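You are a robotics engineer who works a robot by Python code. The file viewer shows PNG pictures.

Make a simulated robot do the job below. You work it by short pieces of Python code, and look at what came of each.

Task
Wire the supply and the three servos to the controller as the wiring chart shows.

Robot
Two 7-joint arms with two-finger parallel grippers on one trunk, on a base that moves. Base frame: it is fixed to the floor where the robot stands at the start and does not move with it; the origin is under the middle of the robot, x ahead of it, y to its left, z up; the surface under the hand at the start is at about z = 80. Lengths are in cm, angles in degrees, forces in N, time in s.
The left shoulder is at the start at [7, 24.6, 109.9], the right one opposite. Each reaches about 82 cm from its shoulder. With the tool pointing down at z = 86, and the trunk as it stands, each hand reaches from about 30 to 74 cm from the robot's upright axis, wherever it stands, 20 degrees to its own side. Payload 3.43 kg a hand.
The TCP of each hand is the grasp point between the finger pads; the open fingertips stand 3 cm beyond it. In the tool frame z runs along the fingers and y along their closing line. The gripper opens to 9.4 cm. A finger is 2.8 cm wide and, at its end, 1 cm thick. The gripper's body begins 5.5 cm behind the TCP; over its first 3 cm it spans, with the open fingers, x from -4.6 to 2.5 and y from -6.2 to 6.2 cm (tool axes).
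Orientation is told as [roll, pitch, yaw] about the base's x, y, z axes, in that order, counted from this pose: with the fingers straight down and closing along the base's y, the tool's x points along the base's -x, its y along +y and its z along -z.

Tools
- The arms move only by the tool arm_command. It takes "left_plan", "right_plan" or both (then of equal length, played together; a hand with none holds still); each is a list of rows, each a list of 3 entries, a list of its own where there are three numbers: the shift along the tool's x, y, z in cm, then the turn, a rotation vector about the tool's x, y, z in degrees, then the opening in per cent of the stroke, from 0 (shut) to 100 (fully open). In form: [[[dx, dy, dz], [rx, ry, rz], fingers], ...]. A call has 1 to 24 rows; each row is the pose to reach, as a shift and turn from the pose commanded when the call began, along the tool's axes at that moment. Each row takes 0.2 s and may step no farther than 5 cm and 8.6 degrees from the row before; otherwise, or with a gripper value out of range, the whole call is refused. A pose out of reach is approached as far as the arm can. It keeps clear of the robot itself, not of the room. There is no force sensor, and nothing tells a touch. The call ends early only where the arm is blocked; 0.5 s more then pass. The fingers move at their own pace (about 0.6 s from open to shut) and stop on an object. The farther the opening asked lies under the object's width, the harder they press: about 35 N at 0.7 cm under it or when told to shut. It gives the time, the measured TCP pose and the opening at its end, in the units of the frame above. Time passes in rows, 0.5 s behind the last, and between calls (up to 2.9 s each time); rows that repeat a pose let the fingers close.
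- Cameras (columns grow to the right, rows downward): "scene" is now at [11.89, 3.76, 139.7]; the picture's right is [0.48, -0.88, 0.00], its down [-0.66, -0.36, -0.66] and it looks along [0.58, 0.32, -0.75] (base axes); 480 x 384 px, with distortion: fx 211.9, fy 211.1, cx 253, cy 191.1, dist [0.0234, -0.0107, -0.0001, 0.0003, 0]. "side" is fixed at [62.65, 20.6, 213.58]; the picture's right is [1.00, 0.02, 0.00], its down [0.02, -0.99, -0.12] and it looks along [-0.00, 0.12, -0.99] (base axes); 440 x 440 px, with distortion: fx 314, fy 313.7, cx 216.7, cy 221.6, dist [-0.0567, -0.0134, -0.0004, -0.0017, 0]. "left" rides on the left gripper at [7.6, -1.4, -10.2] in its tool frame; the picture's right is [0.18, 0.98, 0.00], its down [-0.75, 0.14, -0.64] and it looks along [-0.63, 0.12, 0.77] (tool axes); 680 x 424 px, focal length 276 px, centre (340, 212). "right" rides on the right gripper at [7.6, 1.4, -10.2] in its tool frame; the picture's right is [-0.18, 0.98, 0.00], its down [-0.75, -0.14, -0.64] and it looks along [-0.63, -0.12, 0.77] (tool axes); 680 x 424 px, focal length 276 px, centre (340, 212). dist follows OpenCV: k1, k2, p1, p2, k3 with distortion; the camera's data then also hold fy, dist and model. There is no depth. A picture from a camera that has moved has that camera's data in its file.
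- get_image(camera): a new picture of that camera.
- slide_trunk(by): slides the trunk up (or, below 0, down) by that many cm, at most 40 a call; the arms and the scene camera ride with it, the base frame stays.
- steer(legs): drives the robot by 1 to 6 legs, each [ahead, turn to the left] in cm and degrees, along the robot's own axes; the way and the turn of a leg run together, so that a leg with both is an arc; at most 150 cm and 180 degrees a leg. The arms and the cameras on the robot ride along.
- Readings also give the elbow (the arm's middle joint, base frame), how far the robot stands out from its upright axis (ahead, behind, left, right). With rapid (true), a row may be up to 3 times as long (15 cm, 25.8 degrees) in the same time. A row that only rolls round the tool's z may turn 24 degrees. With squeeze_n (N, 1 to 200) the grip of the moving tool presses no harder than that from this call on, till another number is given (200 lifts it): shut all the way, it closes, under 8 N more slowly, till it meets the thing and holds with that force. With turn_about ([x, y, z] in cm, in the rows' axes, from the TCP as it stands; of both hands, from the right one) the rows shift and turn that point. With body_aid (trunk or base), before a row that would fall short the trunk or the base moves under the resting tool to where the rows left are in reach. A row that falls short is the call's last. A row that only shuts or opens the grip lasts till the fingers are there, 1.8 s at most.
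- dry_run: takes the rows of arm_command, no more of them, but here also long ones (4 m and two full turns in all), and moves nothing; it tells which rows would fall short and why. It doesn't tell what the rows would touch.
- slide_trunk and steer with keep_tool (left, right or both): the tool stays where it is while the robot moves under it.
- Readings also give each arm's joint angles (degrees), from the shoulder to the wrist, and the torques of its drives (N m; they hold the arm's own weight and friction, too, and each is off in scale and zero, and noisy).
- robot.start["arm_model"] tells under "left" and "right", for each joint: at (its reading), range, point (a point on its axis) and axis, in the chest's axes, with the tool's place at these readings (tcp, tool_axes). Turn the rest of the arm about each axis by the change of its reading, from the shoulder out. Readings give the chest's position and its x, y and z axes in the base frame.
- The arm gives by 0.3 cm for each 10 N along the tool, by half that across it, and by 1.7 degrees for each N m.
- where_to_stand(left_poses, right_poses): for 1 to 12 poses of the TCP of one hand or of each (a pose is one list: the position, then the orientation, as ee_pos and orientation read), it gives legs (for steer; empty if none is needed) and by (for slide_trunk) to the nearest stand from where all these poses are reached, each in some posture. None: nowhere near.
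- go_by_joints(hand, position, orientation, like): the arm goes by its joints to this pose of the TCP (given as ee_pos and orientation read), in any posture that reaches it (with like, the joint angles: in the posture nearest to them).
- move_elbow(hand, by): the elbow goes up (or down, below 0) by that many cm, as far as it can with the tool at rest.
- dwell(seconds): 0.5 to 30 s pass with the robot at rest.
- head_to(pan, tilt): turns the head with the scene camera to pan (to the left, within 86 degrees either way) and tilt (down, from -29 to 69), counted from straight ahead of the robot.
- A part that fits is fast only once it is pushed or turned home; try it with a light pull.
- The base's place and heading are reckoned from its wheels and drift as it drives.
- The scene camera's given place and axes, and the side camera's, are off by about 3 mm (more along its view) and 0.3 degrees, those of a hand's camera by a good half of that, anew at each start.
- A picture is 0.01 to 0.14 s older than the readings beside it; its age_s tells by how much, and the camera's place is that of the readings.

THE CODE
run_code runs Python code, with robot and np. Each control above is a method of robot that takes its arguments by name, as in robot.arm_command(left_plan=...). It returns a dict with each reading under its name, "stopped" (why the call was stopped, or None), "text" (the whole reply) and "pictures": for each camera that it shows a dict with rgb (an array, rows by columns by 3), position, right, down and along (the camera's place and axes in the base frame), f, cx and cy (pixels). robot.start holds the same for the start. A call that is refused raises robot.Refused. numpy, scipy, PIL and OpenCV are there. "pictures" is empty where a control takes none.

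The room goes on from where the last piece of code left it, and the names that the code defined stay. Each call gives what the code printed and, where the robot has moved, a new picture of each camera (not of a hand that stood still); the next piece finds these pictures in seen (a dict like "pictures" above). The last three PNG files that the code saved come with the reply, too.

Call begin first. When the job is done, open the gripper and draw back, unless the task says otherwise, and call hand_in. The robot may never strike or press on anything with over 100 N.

Request:
begin()

```text
The code runs in /workdir/runs/start0.
t: 0.0
left_ee_pos: [42.35, 40.57, 115.32]
left_orientation: [0.0, 0.0, 0.0]
left_finger_gap: 9.38
left_joint angles: [169.6, -8.4, -33.7, 97.2, 41.4, -94.4, -6.6]
left_joint torques: [9.69, -3.25, -1.35, -7.86, -0.02, 0.0, -0.04]
left_elbow: [14.56, 21.85, 137.84]
right_ee_pos: [54.45, -3.99, 112.65]
right_orientation: [0.0, -0.1, 0.0]
right_finger_gap: 9.42
right_joint angles: [135.3, 6.4, 54.8, 64.0, 106.2, 109.7, -172.4]
right_joint torques: [16.09, 3.34, 4.54, -4.08, 0.17, 0.1, -0.28]
right_elbow: [28.55, -25.4, 129.15]
trunk travel left (down, up): [-67.9, 16.1]
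robot x, y, heading: [0.18, -0.13, -0.1]
stands out: [59.7, 27.2, 46.8, 33.4]
chest position: [0.05, 0.12, 109.81]
chest axes: [[1.0, 0.0, -0.0001], [0.0, 1.0, -0.0001], [0.0001, 0.0001, 1.0]]
head pan, tilt: [28.7, 48.6]
at 0 s; pictures: scene, right, left, side
```

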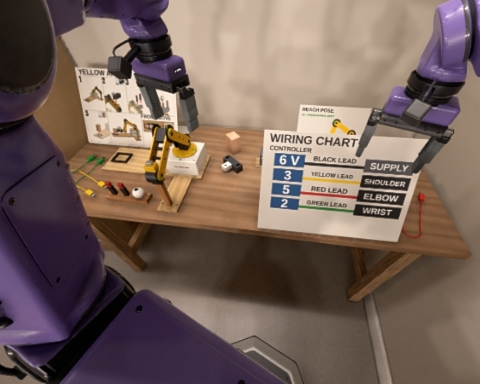

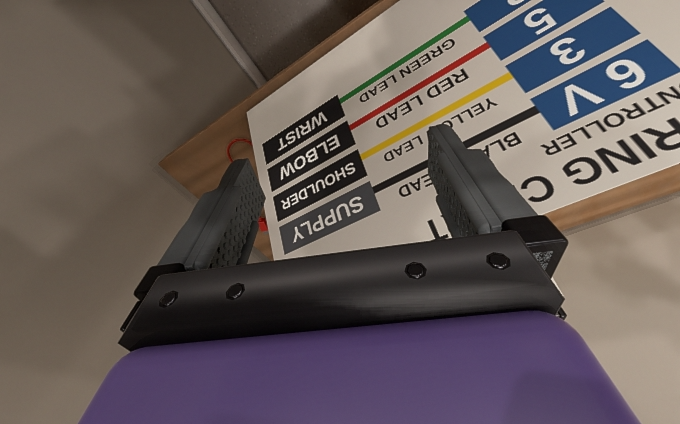

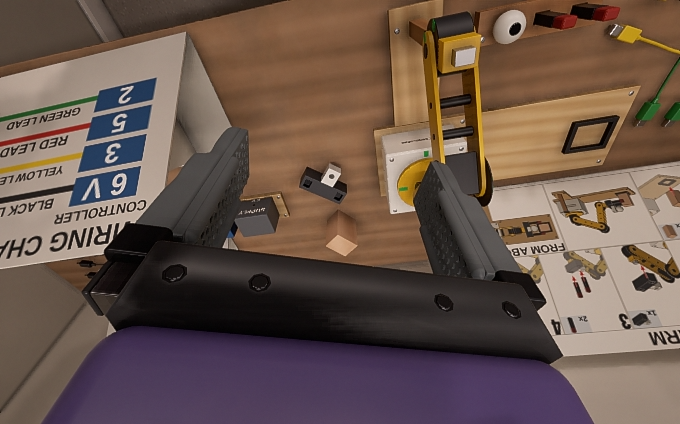

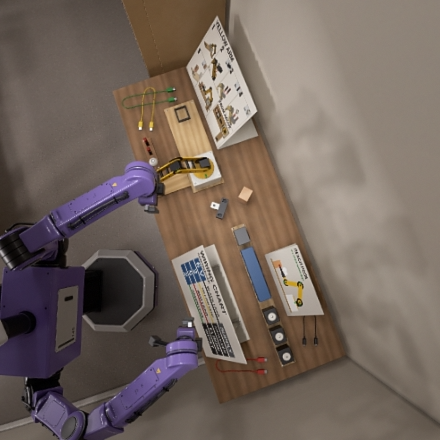

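```python
import numpy as np, cv2
from PIL import Image
print(robot.start.keys())
P=robot.start['pictures']
for k,v in P.items():
    print(k,{a:(b if a!='rgb' else b.shape) for a,b in v.items()})
def save(img,name,s=1,box=None):
    if box is not None:
        img=img[box[1]:box[3],box[0]:box[2]]
    im=Image.fromarray(np.ascontiguousarray(img))
    if s!=1: im=im.resize((int(im.width*s),int(im.height*s)),Image.LANCZOS)
    im.save(name)
save(P['side']['rgb'],'a.png',4,(100,0,360,420))
save(P['scene']['rgb'],'b.png',3,(50,50,480,300))
print(robot.start['arm_model'])
```

```text
dict_keys(['stopped', 'text', 't', 'left_ee_pos', 'left_orientation', 'left_finger_gap', 'left_joint angles', 'left_joint torques', 'left_elbow', 'right_ee_pos', 'right_orientation', 'right_finger_gap', 'right_joint angles', 'right_joint torques', 'right_elbow', 'trunk travel left (down, up)', 'robot x, y, heading', 'stands out', 'chest position', 'chest axes', 'head pan, tilt', 'pictures', 'arm_model'])
scene {'position': array([ 11.89,   3.76, 139.7 ]), 'right': array([ 0.4795, -0.8775,  0.    ]), 'down': array([-0.6588, -0.36  , -0.6606]), 'along': array([ 0.5797,  0.3168, -0.7507]), 'f': 211.9, 'cx': 253.0, 'cy': 191.1, 'fy': 211.1, 'dist': array([ 0.0234, -0.0107, -0.0001,  0.0003,  0.    ]), 'model': 'radial', 'age_s': 0.017, 'rgb': (384, 480, 3)}
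right {'position': array([ 46.77,  -2.56, 122.97]), 'right': array([1.854e-01, 9.826e-01, 1.000e-04]), 'down': array([ 0.7534, -0.1422,  0.642 ]), 'along': array([ 0.6309, -0.119 , -0.7667]), 'f': 276.0, 'cx': 340.0, 'cy': 212.0, 'age_s': 0.015, 'rgb': (424, 680, 3)}
left {'position': array([ 34.8,  39.1, 125.5]), 'right': array([-1.847e-01,  9.828e-01,  9.000e-04]), 'down': array([0.7535, 0.141 , 0.6422]), 'along': array([ 0.631 ,  0.1193, -0.7665]), 'f': 276.0, 'cx': 340.0, 'cy': 212.0, 'age_s': 0.047, 'rgb': (424, 680, 3)}
side {'position': array([ 62.65,  20.6 , 213.58]), 'right': array([0.9998, 0.0184, 0.    ]), 'down': array([ 0.0183, -0.993 , -0.1171]), 'along': array([-0.0022,  0.117 , -0.9931]), 'f': 314.0, 'cx': 216.7, 'cy': 221.6, 'fy': 313.7, 'dist': array([-0.0567, -0.0134, -0.0004, -0.0017,  0.    ]), 'model': 'radial', 'age_s': 0.045, 'rgb': (440, 440, 3)}
{'left': {'at': [169.6, -8.45, -33.68, 97.23, 41.37, -94.43, -6.58], 'range': [[-66.0, 170.0], [-23.0, 147.0], [-147.0, 147.0], [2.0, 144.0], [-164.0, 164.0], [-164.0, 164.0], [-172.0, 172.0]], 'point': [[6.98, 17.7, 0.01], [6.98, 24.62, 0.01], [8.53, 23.34, 8.46], [14.62, 21.99, 27.97], [24.07, 27.78, 28.76], [42.36, 40.58, 24.39], [42.36, 40.58, 18.89]], 'axis': [[0.0, -1.0, -0.0001], [-0.9836, 0.0, 0.1804], [-0.1784, 0.147, -0.9729], [-0.5233, 0.8231, 0.2203], [-0.8041, -0.5626, 0.1919], [0.0992, -0.8603, 0.5001], [-0.0003, -0.0001, 1.0]], 'slides': [False, False, False, False, False, False, False], 'tcp': [42.36, 40.58, 5.39], 'tool_axes': [[-1.0, -0.0001, -0.0003], [-0.0001, 1.0, 0.0001], [0.0003, 0.0001, -1.0]]}, 'right': {'at': [135.27, 6.42, 54.78, 63.98, 106.25, 109.72, -172.43], 'range': [[-66.0, 170.0], [-23.0, 147.0], [-147.0, 147.0], [2.0, 144.0], [-164.0, 164.0], [-164.0, 164.0], [-172.0, 172.0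]], 'point': [[6.98, -17.72, 0.01], [6.98, -24.64, 0.01], [13.06, -25.61, 6.14], [28.64, -25.47, 19.44], [37.73, -19.54, 21.8], [54.39, -4.07, 21.88], [54.39, -4.06, 16.38]], 'axis': [[0.0, -1.0, -0.0001], [0.7105, 0.0001, -0.7037], [0.6993, -0.112, 0.706], [-0.5351, 0.573, 0.6208], [0.7328, 0.6805, 0.0035], [-0.1126, 0.8589, -0.4996], [0.0003, 0.0007, -1.0]], 'slides': [False, False, False, False, False, False, False], 'tcp': [54.4, -4.05, 2.88], 'tool_axes': [[-1.0, 0.0015, -0.0003], [0.0015, 1.0, 0.0007], [0.0003, 0.0007, -1.0]]}}
at 0 s; pictures: a.png, b.png
```

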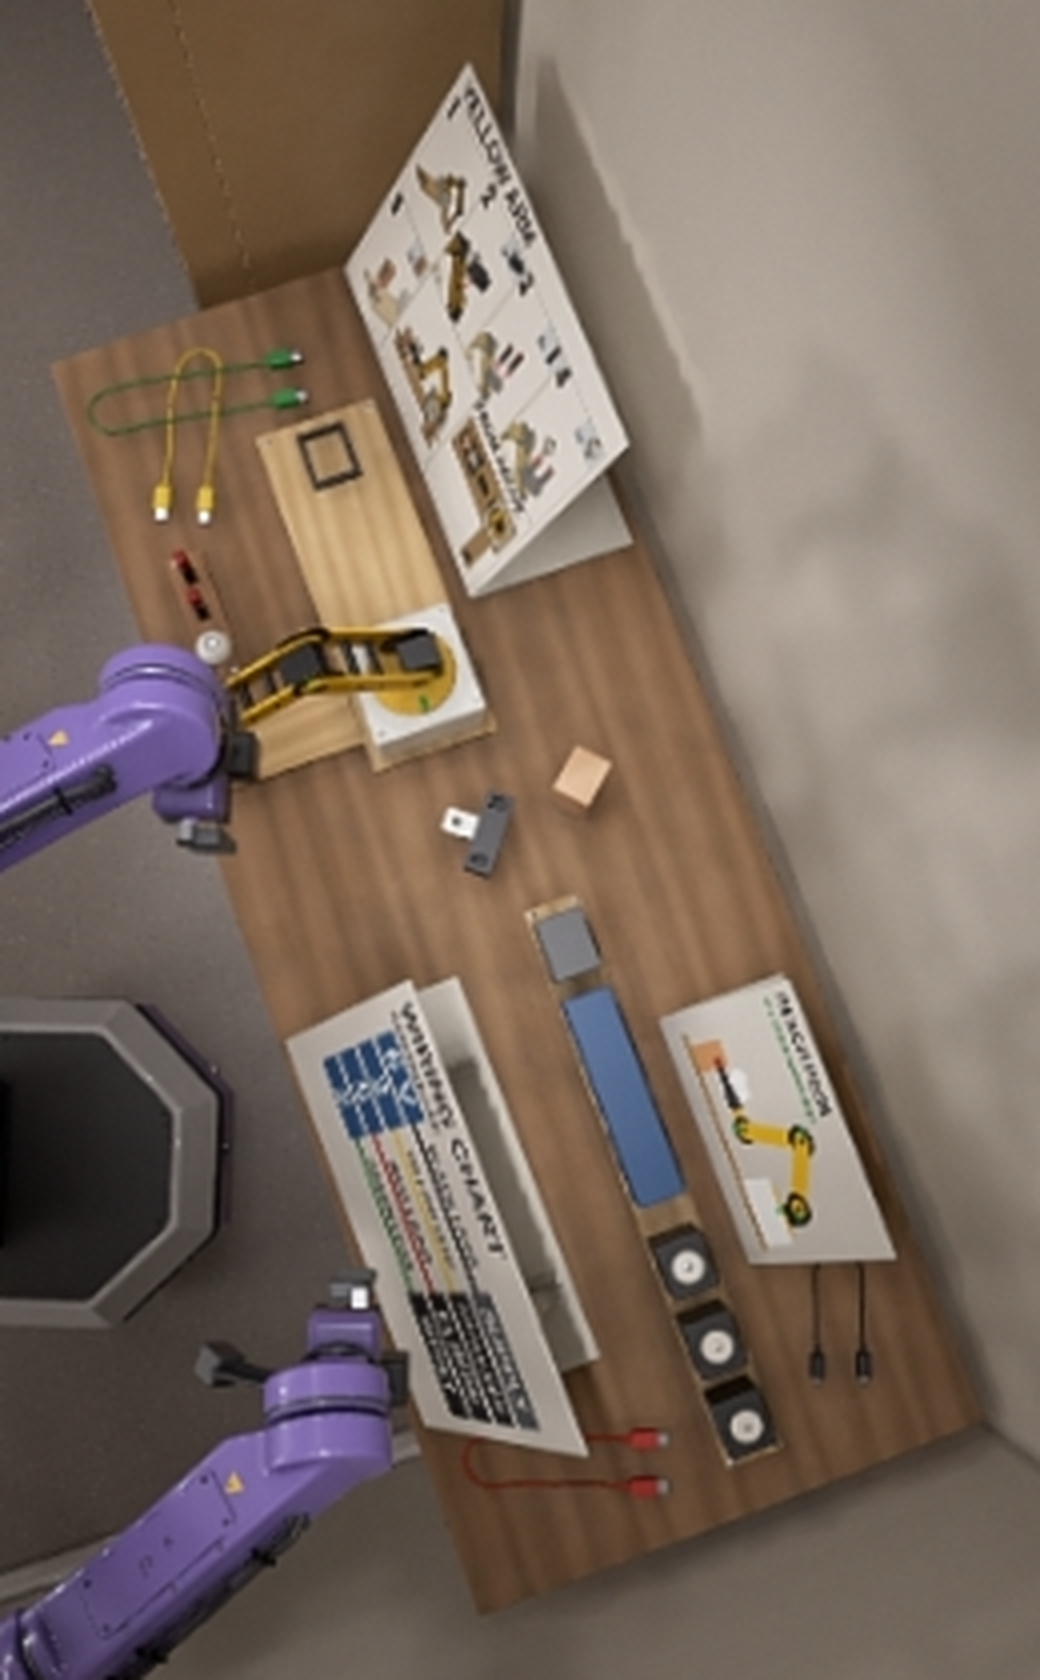

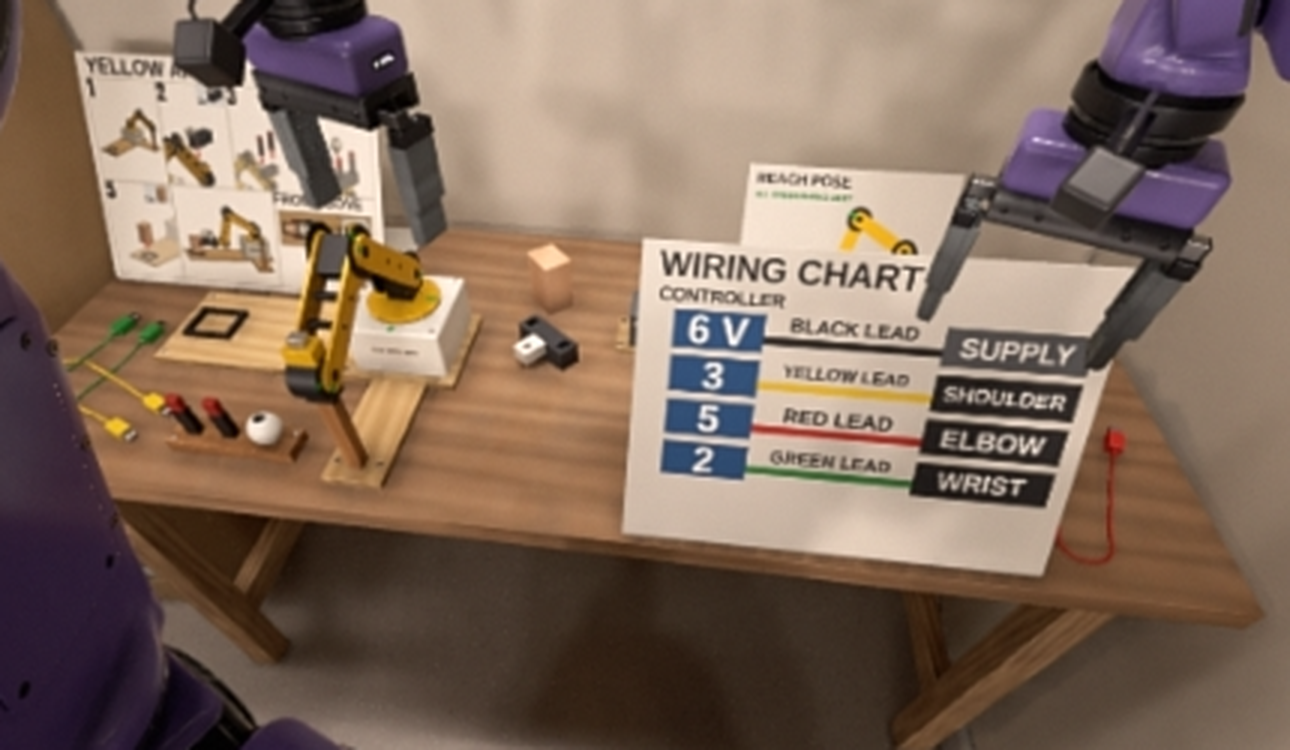

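```python
from scipy.spatial.transform import Rotation as Rot
np.set_printoptions(precision=2,suppress=True,linewidth=160)
def camK(c):
    return np.array([[c['f'],0,c['cx']],[0,c.get('fy',c['f']),c['cy']],[0,0,1.]])
def camR(c):
    return np.array([c['right'],c['down'],c['along']],float)
def ray(c,px):
    d=c.get('dist',None)
    p=cv2.undistortPoints(np.array([[px]],float),camK(c),None if d is None else np.array(d,float))[0,0]
    r=camR(c).T@np.array([p[0],p[1],1.])
    return np.array(c['position'],float),r/np.linalg.norm(r)
def onz(c,px,z):
    o,r=ray(c,px); return o+r*(z-o[2])/r[2]
def proj(c,X):
    X=np.atleast_2d(np.array(X,float))
    Y=(X-np.array(c['position']))@camR(c).T
    d=c.get('dist',None)
    p,_=cv2.projectPoints(Y,np.zeros(3),np.zeros(3),camK(c),None if d is None else np.array(d,float))
    return p[:,0]
def tri(obs):
    A=np.zeros((3,3));b=np.zeros(3);rs=[]
    for c,px in obs:
        o,r=ray(c,px);M=np.eye(3)-np.outer(r,r);A+=M;b+=M@o;rs.append((o,M))
    X=np.linalg.solve(A,b)
    return X,[float(np.linalg.norm(M@(X-o))) for o,M in rs]
S=P['side'];C=P['scene']
def sa(x,y): return (100+(x+.5)/4-.5,(y+.5)/4-.5)
def sb(x,y): return (50+(x+.5)/3-.5,50+(y+.5)/3-.5)
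for n,p in dict(tl=(52,366),tnr=(480,1614),tfr=(985,1424),tfl=(345,268),chartBL=(288,1042),chartBR=(420,1425),chartRL=(457,978),chartRR=(598,1358),boardA=(525,912),boardB=(577,897),boardC=(730,1465),boardD=(783,1447),red1=(650,1440),red2=(650,1487),blk1=(818,1365),blk2=(863,1365),y1=(162,500),y2=(205,502),g1=(283,358),g2=(288,398),reachBL=(660,1018),reachBR=(750,1262)).items():
    print(n,onz(S,sa(*p),80))
print('chart top L',tri([(S,sa(410,982)),(C,sb(642,240))]))
print('chart bottom L',tri([(S,sa(288,1042)),(C,sb(623,532))]))
print('chart bottom R',tri([(S,sa(420,1425)),(C,sb(1044,574))]))
print('table corner',tri([(S,sa(480,1614)),(C,sb(1263,614))]))
print('reach top L',tri([(S,sa(783,975)),(C,sb(750,163))]))
print('block top',tri([(S,sa(583,775)),(C,sb(549,256))]))
print('yellow card top L',tri([(S,sa(468,64)),(C,sb(76,52))]))
```

```text
tl [13.63 95.7  80.  ]
tnr [ 65.01 -38.56  80.  ]
tfr [117.41 -19.09  80.  ]
tfl [ 46.84 108.25  80.  ]
chartBL [43.6  19.56 80.  ]
chartBR [ 58.45 -19.55  80.  ]
chartRL [61.33 26.67 80.  ]
chartRR [ 76.72 -12.47  80.  ]
boardA [68.46 33.85 80.  ]
boardB [74.01 35.57 80.  ]
boardC [ 90.53 -23.22  80.  ]
boardD [ 96.05 -21.38  80.  ]
red1 [ 82.21 -20.74  80.  ]
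red2 [ 82.26 -25.5   80.  ]
blk1 [ 99.68 -13.    80.  ]
blk2 [104.43 -12.99  80.  ]
y1 [27.26 79.52 80.  ]
y2 [32.11 79.33 80.  ]
g1 [40.15 96.85 80.  ]
g2 [40.92 91.94 80.  ]
reachBL [82.95 22.8  80.  ]
reachBR [92.51 -2.49 80.  ]
chart top L (array([ 57.57,  25.2 , 107.64]), [0.21346697101293627, 0.21346697101293619])
chart bottom L (array([43.86, 19.62, 81.95]), [0.046909456461960194, 0.04690945646196371])
chart bottom R (array([ 58.54, -18.62,  83.34]), [0.07306634032072164, 0.07306634032072373])
table corner (array([ 64.98, -37.64,  82.03]), [0.015277836027533093, 0.015277836027546189])
reach top L (array([91.17, 26.46, 99.9 ]), [0.09111063181416491, 0.09111063181416512])
block top (array([73.67, 46.94, 89.54]), [0.07986053635347097, 0.07986053635346463])
yellow card top L (array([ 60.81, 111.92, 107.88]), [0.2753086672269529, 0.27530866722695096])
at 0 s; pictures: none, as the robot has not moved
```

```python
r=robot.slide_trunk(by=15)
print(r['text'])
ims={}
for pan,tilt in [(20,65),(-35,55),(70,50)]:
    r=robot.head_to(pan=pan,tilt=tilt)
    c=robot.get_image(camera='scene')['pictures']['scene']
    ims[(pan,tilt)]=c
    save(c['rgb'],f'h{pan}.png',2)
print(r['text'])
```

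```text
t: 2.5
left_ee_pos: [42.38, 40.62, 129.99]
left_orientation: [0.0, 0.0, 0.0]
left_finger_gap: 9.38
left_joint angles: [169.6, -8.5, -33.8, 97.3, 41.4, -94.5, -6.7]
left_joint torques: [10.32, -2.72, -1.46, -8.08, 0.01, -0.09, 0.0]
left_elbow: [14.81, 21.95, 152.6]
right_ee_pos: [54.48, -4.12, 127.55]
right_orientation: [0.0, -0.1, 0.0]
right_finger_gap: 9.42
right_joint angles: [135.2, 6.6, 55.0, 64.1, 106.0, 109.8, -172.4]
right_joint torques: [16.88, 2.71, 5.11, -4.29, 0.19, 0.14, -0.24]
right_elbow: [28.42, -25.59, 144.27]
trunk travel left (down, up): [-82.9, 1.1]
robot x, y, heading: [0.18, -0.13, -0.1]
stands out: [59.7, 27.2, 46.8, 33.4]
chest position: [0.06, 0.04, 124.74]
chest axes: [[1.0, 0.0, -0.0006], [0.0, 1.0, -0.0002], [0.0006, 0.0002, 1.0]]
head pan, tilt: [28.7, 48.6]
t: 7.5
left_ee_pos: [42.34, 40.58, 130.22]
left_orientation: [0.0, 0.0, 0.0]
left_finger_gap: 9.38
left_joint angles: [169.6, -8.5, -33.8, 97.2, 41.5, -94.5, -6.6]
left_joint torques: [9.8, -3.23, -1.39, -7.85, -0.04, 0.0, -0.04]
left_elbow: [14.58, 22.01, 152.87]
right_ee_pos: [54.41, -4.01, 127.71]
right_orientation: [0.0, -0.1, 0.0]
right_finger_gap: 9.42
right_joint angles: [135.3, 6.5, 54.9, 64.0, 106.0, 109.9, -172.4]
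right_joint torques: [15.95, 3.3, 5.11, -4.09, 0.11, 0.05, -0.16]
right_elbow: [28.42, -25.59, 144.27]
trunk travel left (down, up): [-82.9, 1.1]
robot x, y, heading: [0.18, -0.13, -0.1]
stands out: [59.7, 27.2, 46.8, 33.4]
chest position: [0.02, 0.03, 124.74]
chest axes: [[1.0, 0.0, -0.0002], [0.0, 1.0, -0.0001], [0.0002, 0.0001, 1.0]]
head pan, tilt: [69.9, 50.0]
at 8 s; pictures: scene, right, left, side, h20.png, h-35.png, h70.png
```

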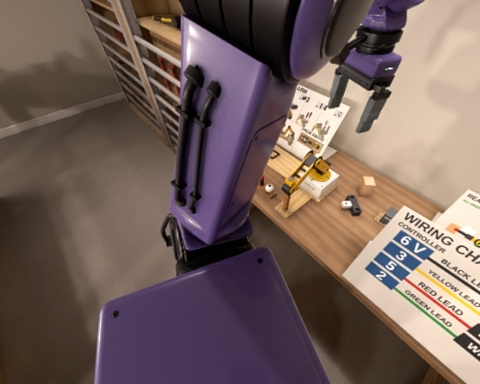

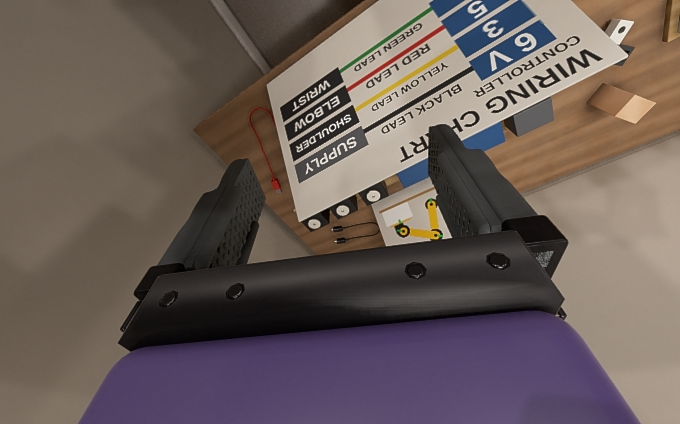

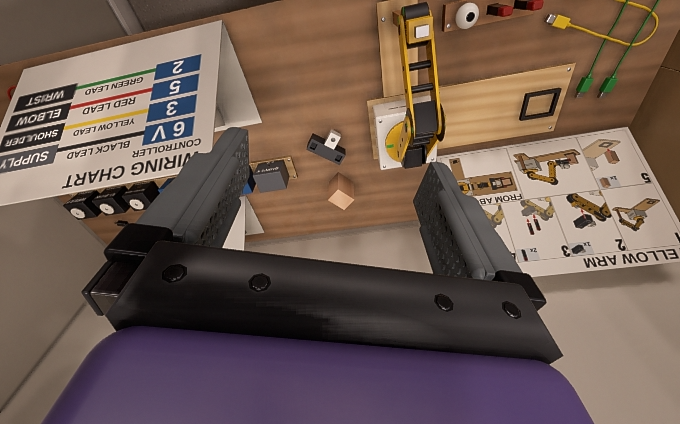

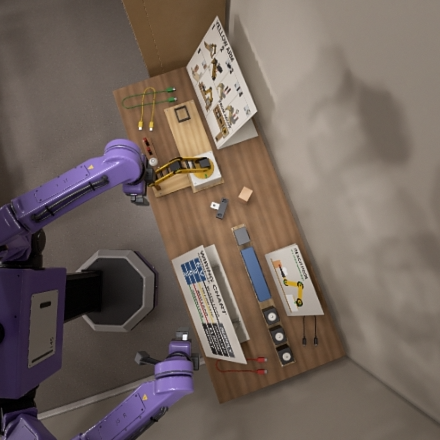

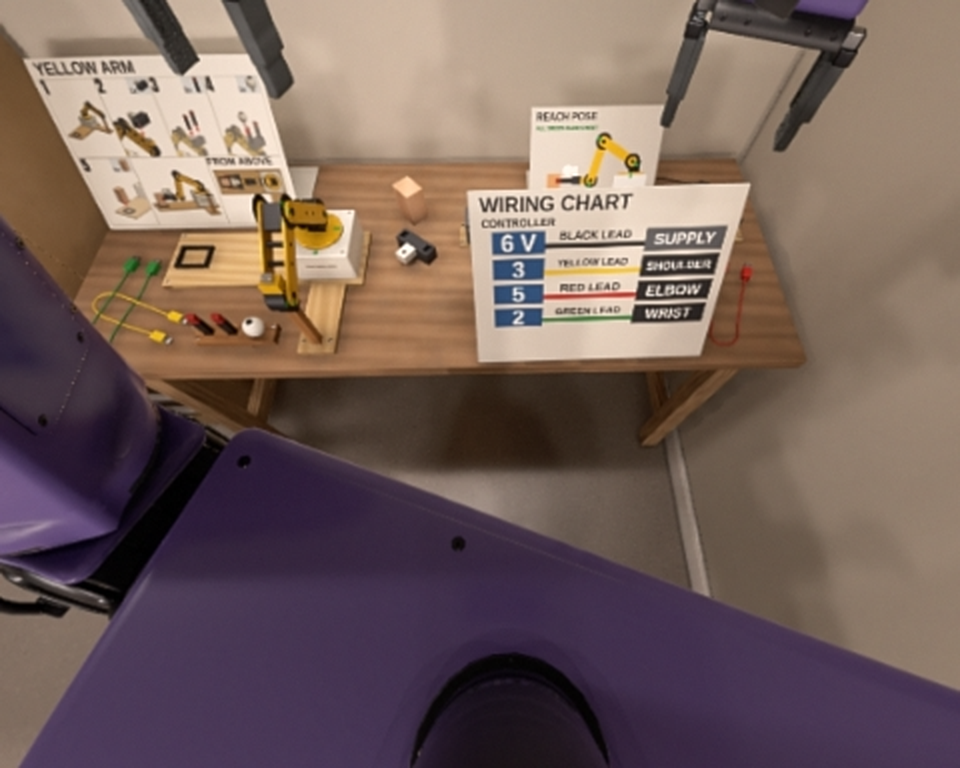

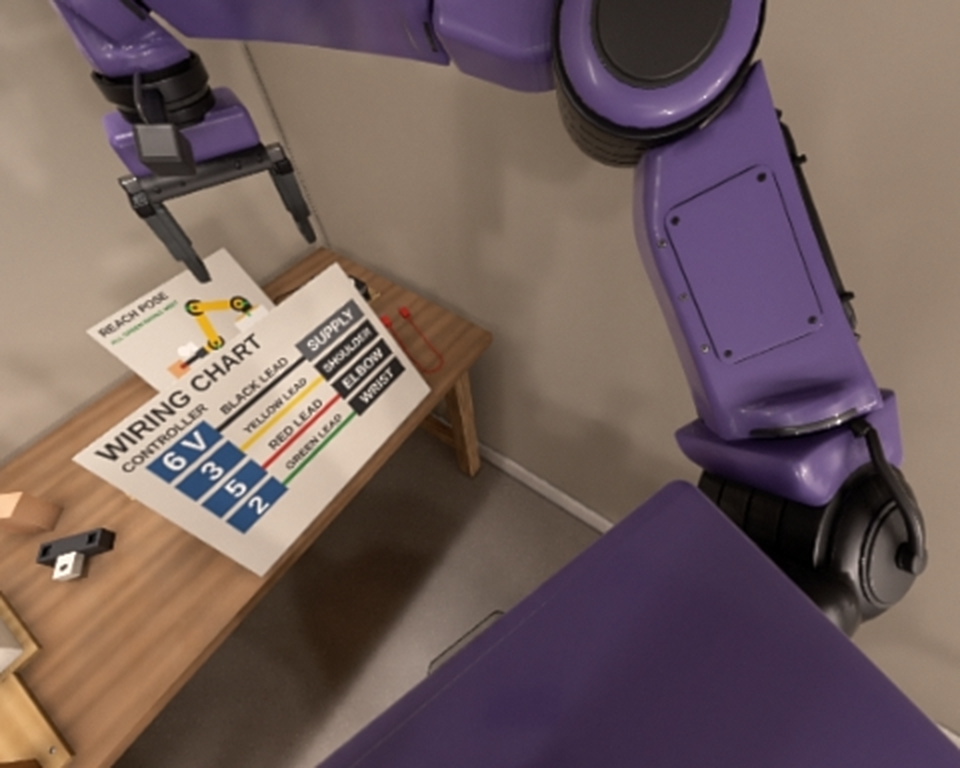

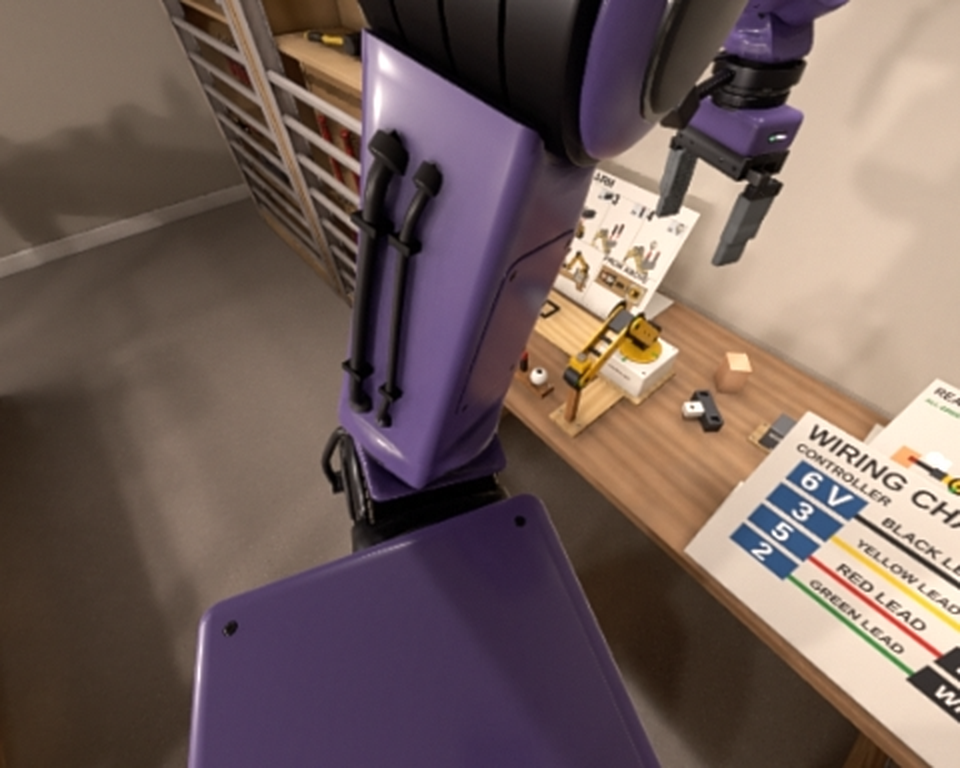

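```python
TH=np.radians(20.9)
EV=np.array([np.cos(TH),np.sin(TH),0]);EU=np.array([-np.sin(TH),np.cos(TH),0]);EZ=np.array([0,0,1.])
def T(X): X=np.array(X,float); return np.array([X@EV,X@EU,X[2]])   # (v,u,z)
def B(v,u,z): return v*EV+u*EU+z*EZ
c=ims[(20,65)]
def h2(x,y): return ((x+.5)/2-.5,(y+.5)/2-.5)
for n,p in dict(wall1=(665,450),wall2=(690,590),footR=(645,446),footR2=(660,445),footL=(270,425)).items(): print(n,T(onz(c,h2(*p),0)))
for n,p in dict(tr=(806,357),tfr=(738,161),chartBL=(478,361),chartBR=(702,355)).items(): print(n,T(onz(c,h2(*p),82)))
S2=seen['side']
print('wall side',T(onz(S2,(60,406),0)),T(onz(S2,(140,379),0)))
print('base',onz(S2,(157,290),22),onz(S2,(115,250),22),onz(S2,(115,331),22))
print('chart TL',T(tri([(S,sa(410,982)),(c,h2(468,191))])[0]),'TR',T(tri([(S,sa(588,1455)),(c,h2(750,183))])[0]))
print('chart BL',T(tri([(S,sa(288,1042)),(c,h2(478,361))])[0]))
print('reach TL',T(tri([(S,sa(783,975)),(c,h2(532,106))])[0]))
print('tab',T(tri([(S,sa(480,1614)),(c,h2(806,357))])[0]),T(tri([(S,sa(985,1424)),(c,h2(738,161))])[0]))
print('yarm top',T(tri([(S,sa(303,660)),(c,h2(272,205))])[0]))
save(seen['left']['rgb'][::-1,::-1],'a.png',2)
save(seen['right']['rgb'][::-1,::-1],'b.png',2)
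```

```text
wall1 [ 53.74 -60.94   0.  ]
wall2 [  7.44 -60.76   0.  ]
footR [ 55.35 -53.84   0.  ]
footR2 [ 55.67 -59.43   0.  ]
footL [65.71 86.64  0.  ]
tr [ 48.3  -58.58  82.  ]
tfr [102.03 -58.88  82.  ]
chartBL [48.4   2.95 82.  ]
chartBR [ 49.04 -39.35  82.  ]
wall side [-65.57 -60.56   0.  ] [ -8.48 -60.63   0.  ]
base [27.11  1.04 22.  ] [ 0.43 24.52 22.  ] [  2.75 -23.85  22.  ]
chart TL [ 62.79   2.89 108.07] TR [ 63.51 -38.42 108.16]
chart BL [48.07  2.76 82.63]
reach TL [ 94.47  -7.86 100.43]
tab [ 47.53 -57.65  83.37] [102.38 -59.04  81.73]
yarm top [ 63.34  33.05 105.28]
at 8 s; pictures: a.png, b.png
```

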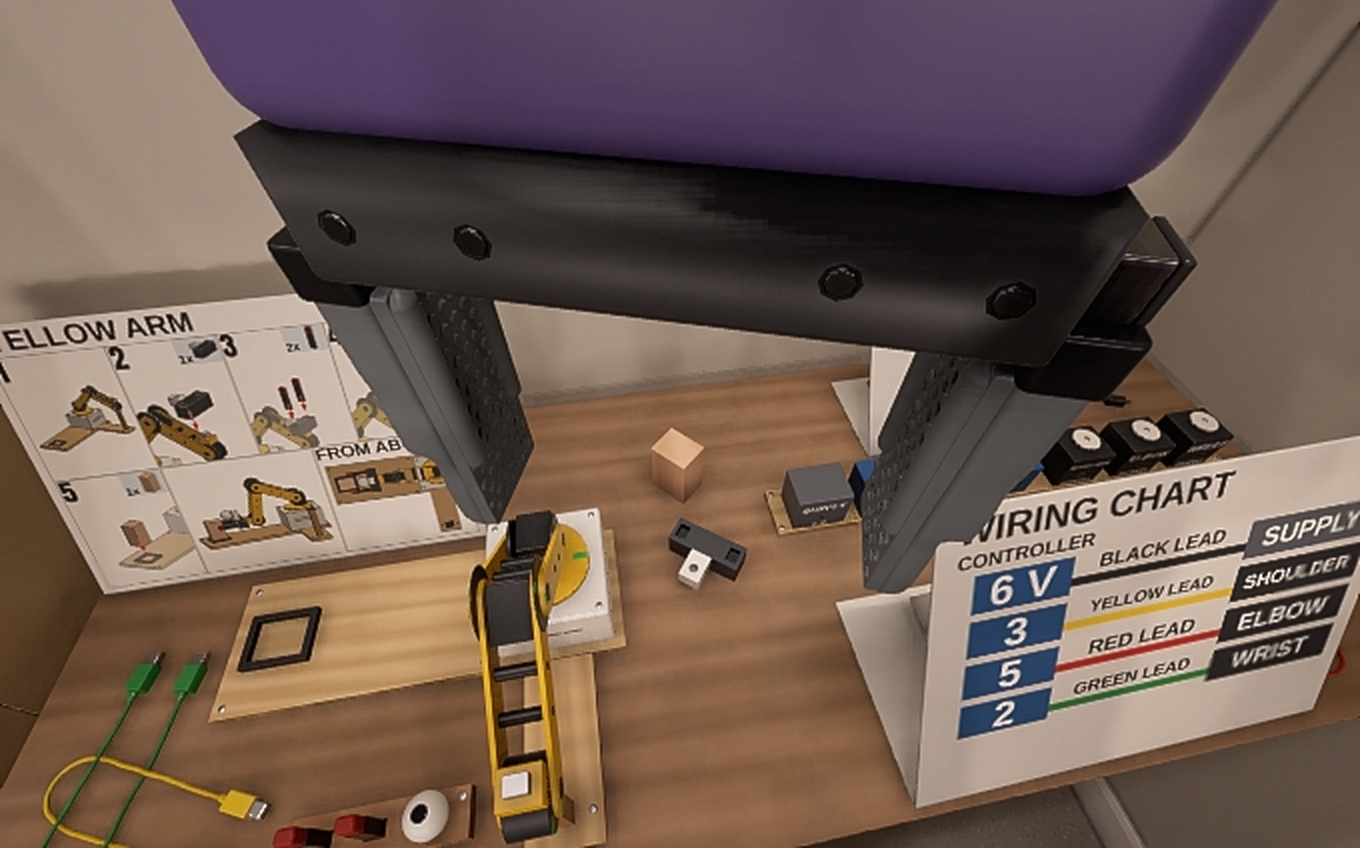

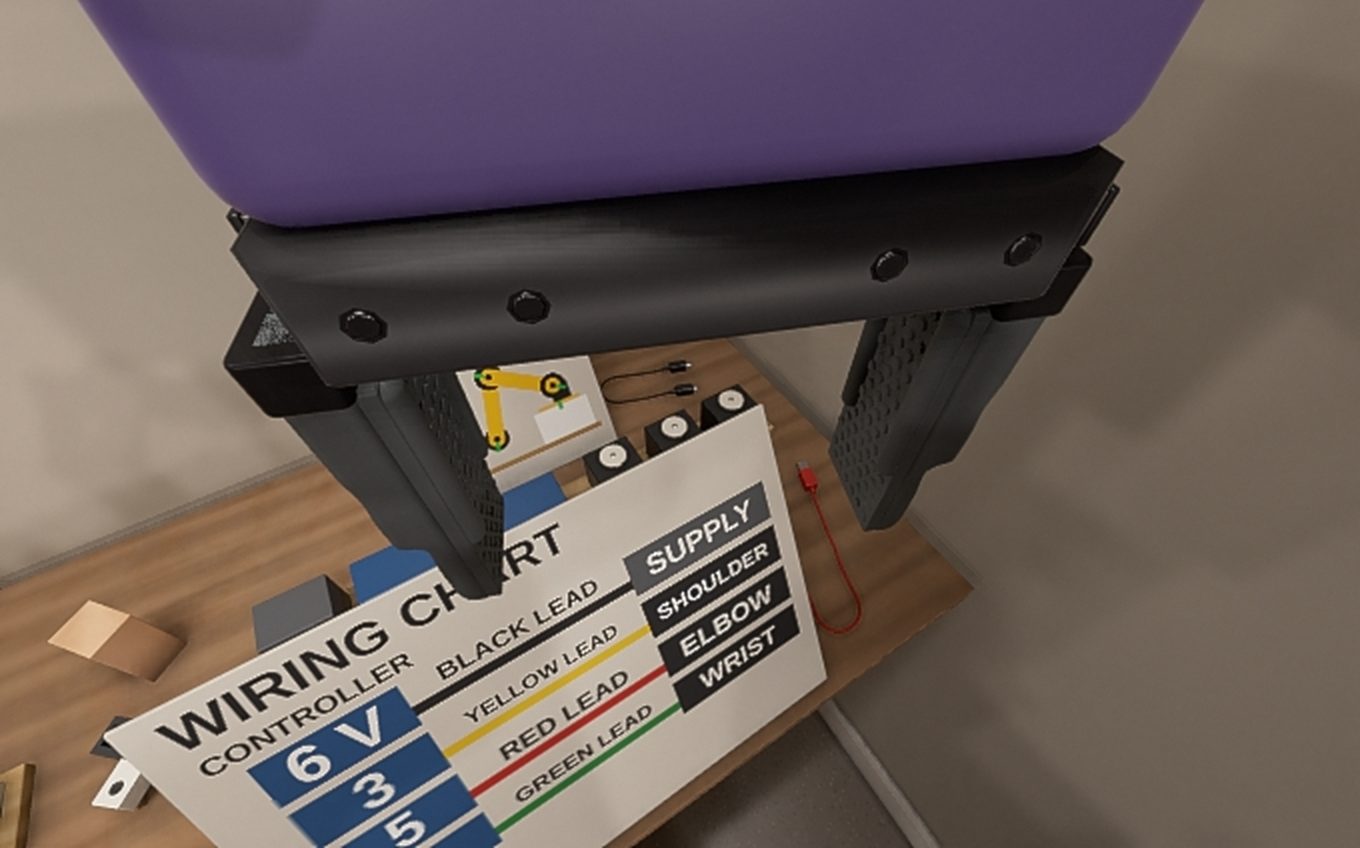

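```python
R0=np.array([[-1,0,0],[0,1,0],[0,0,-1.]])
def o2R(o): return Rot.from_euler('xyz',o,degrees=True).as_matrix()@R0
def R2o(R): return Rot.from_matrix(R@R0.T).as_euler('xyz',degrees=True)
ST={}
def upd(r):
    for k,v in r.items():
        if k not in('pictures','text'): ST[k]=v
    return r
def pose(h): return np.array(ST[h+'_ee_pos'],float),o2R(ST[h+'_orientation'])
def show(hs=('left','right')):
    for h in hs:
        p,R=pose(h);o=np.array(ST[h+'_orientation'],float)
        print(h,'vuz',T(p),'ori',o-[0,0,np.degrees(TH)],'gap',ST[h+'_finger_gap'],'elb',T(ST[h+'_elbow']),'q',np.array(ST[h+'_joint angles']))
    b=ST['robot x, y, heading']
    print('base',T([b[0],b[1],ST['chest position'][2]]),b[2]-np.degrees(TH),'t',ST['t'],'stopped',ST.get('stopped'))
upd(robot.head_to(pan=0,tilt=60))
r=upd(robot.steer(legs=[[27,0],[0,21]]))
show()
```

```text
left vuz [ 67.74  30.8  130.26] ori [0.  0.1 0.1] gap 9.38 elb [ 39.88  12.14 152.51] q [169.7  -8.5 -33.7  97.2  41.5 -94.7  -6.5]
right vuz [ 79.92 -13.75 127.78] ori [0.2 0.  0. ] gap 9.42 elb [ 54.17 -35.33 144.14] q [ 135.2    6.4   55.    63.8  106.   110.  -172.5]
base [ 25.47  -9.8  124.76] 0.10000000000000142 t 13.2 stopped None
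at 13 s; pictures: scene, right, left, side
```

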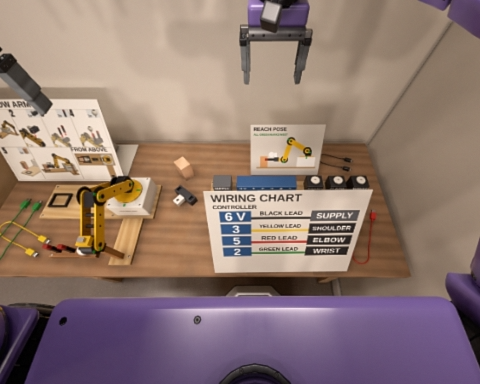

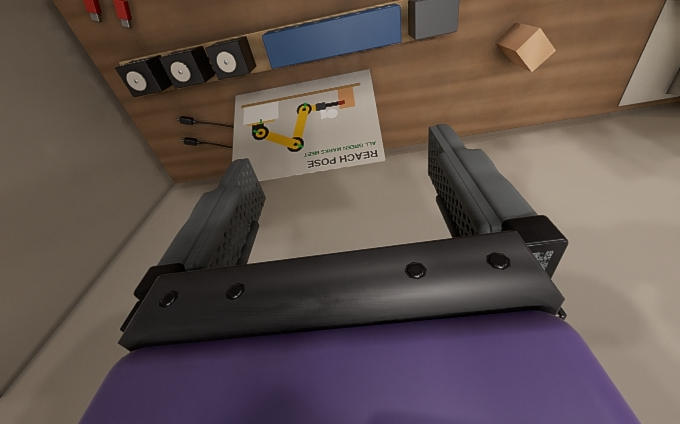

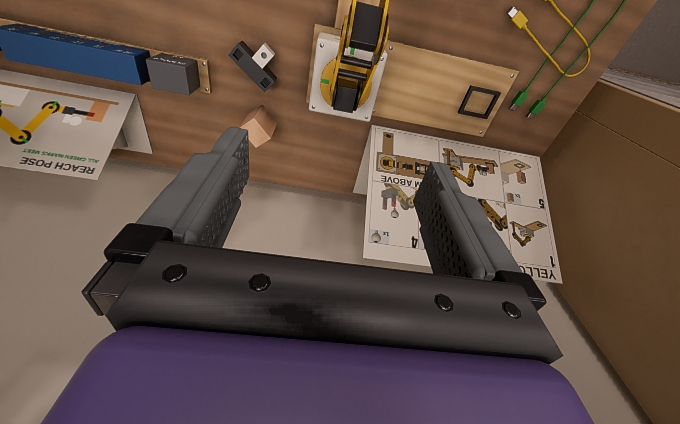

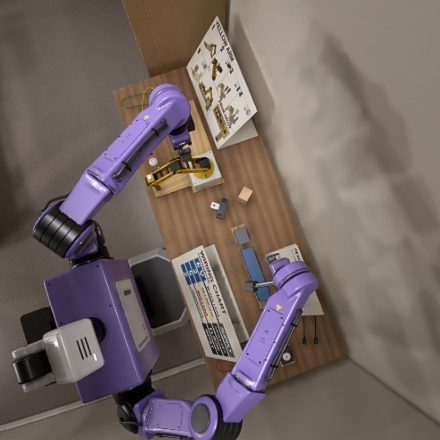

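```python
from scipy.optimize import least_squares
AM=robot.start['arm_model']
def rodr(a,t):
    K=np.array([[0,-a[2],a[1]],[a[2],0,-a[0]],[-a[1],a[0],0]]);return np.eye(3)+np.sin(t)*K+(1-np.cos(t))*K@K
MD={}
for h in AM:
    m=AM[h];ax=np.array(m['axis']);ax/=np.linalg.norm(ax,axis=1)[:,None]
    MD[h]=dict(at=np.array(m['at']),pt=np.array(m['point']),ax=ax,tcp=np.array(m['tcp']),R=np.array(m['tool_axes']).T,rng=np.array(m['range']))
def chest(): return np.array(ST['chest position'],float),np.array(ST['chest axes'],float).T
def fk(h,q,ch=None):
    m=MD[h];cp,cR=ch if ch is not None else chest()
    R=cR.copy();t=cp.copy();pts=[];axs=[]
    for i in range(7):
        pts.append(R@m['pt'][i]+t);axs.append(R@m['ax'][i])
        Ri=rodr(m['ax'][i],np.radians(q[i]-m['at'][i]))
        t=t+R@(m['pt'][i]-Ri@m['pt'][i]);R=R@Ri
    return R@m['tcp']+t,R@m['R'],np.array(pts),np.array(axs)
for h in MD:
    p,R,pts,axs=fk(h,ST[h+'_joint angles']);print(h,p,ST[h+'_ee_pos'],R2o(R),pts[3],ST[h+'_elbow'])
save(seen['left']['rgb'][::-1,::-1],'a.png',4,(400,220,680,424))
save(seen['right']['rgb'][::-1,::-1],'b.png',3,(200,230,640,424))
save(seen['side']['rgb'],'c.png',5,(170,220,370,440))
```

```text
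left [ 52.18  52.86 130.26] [52.3, 52.94, 130.26] [-0.03  0.02 21.01] [ 32.97  25.56 152.75] [32.92, 25.57, 152.51]
right [ 79.45  15.61 127.73] [79.57, 15.67, 127.78] [ 0.08  0.   20.93] [ 63.13 -13.64 144.17] [63.21, -13.68, 144.14]
at 13 s; pictures: a.png, b.png, c.png
```

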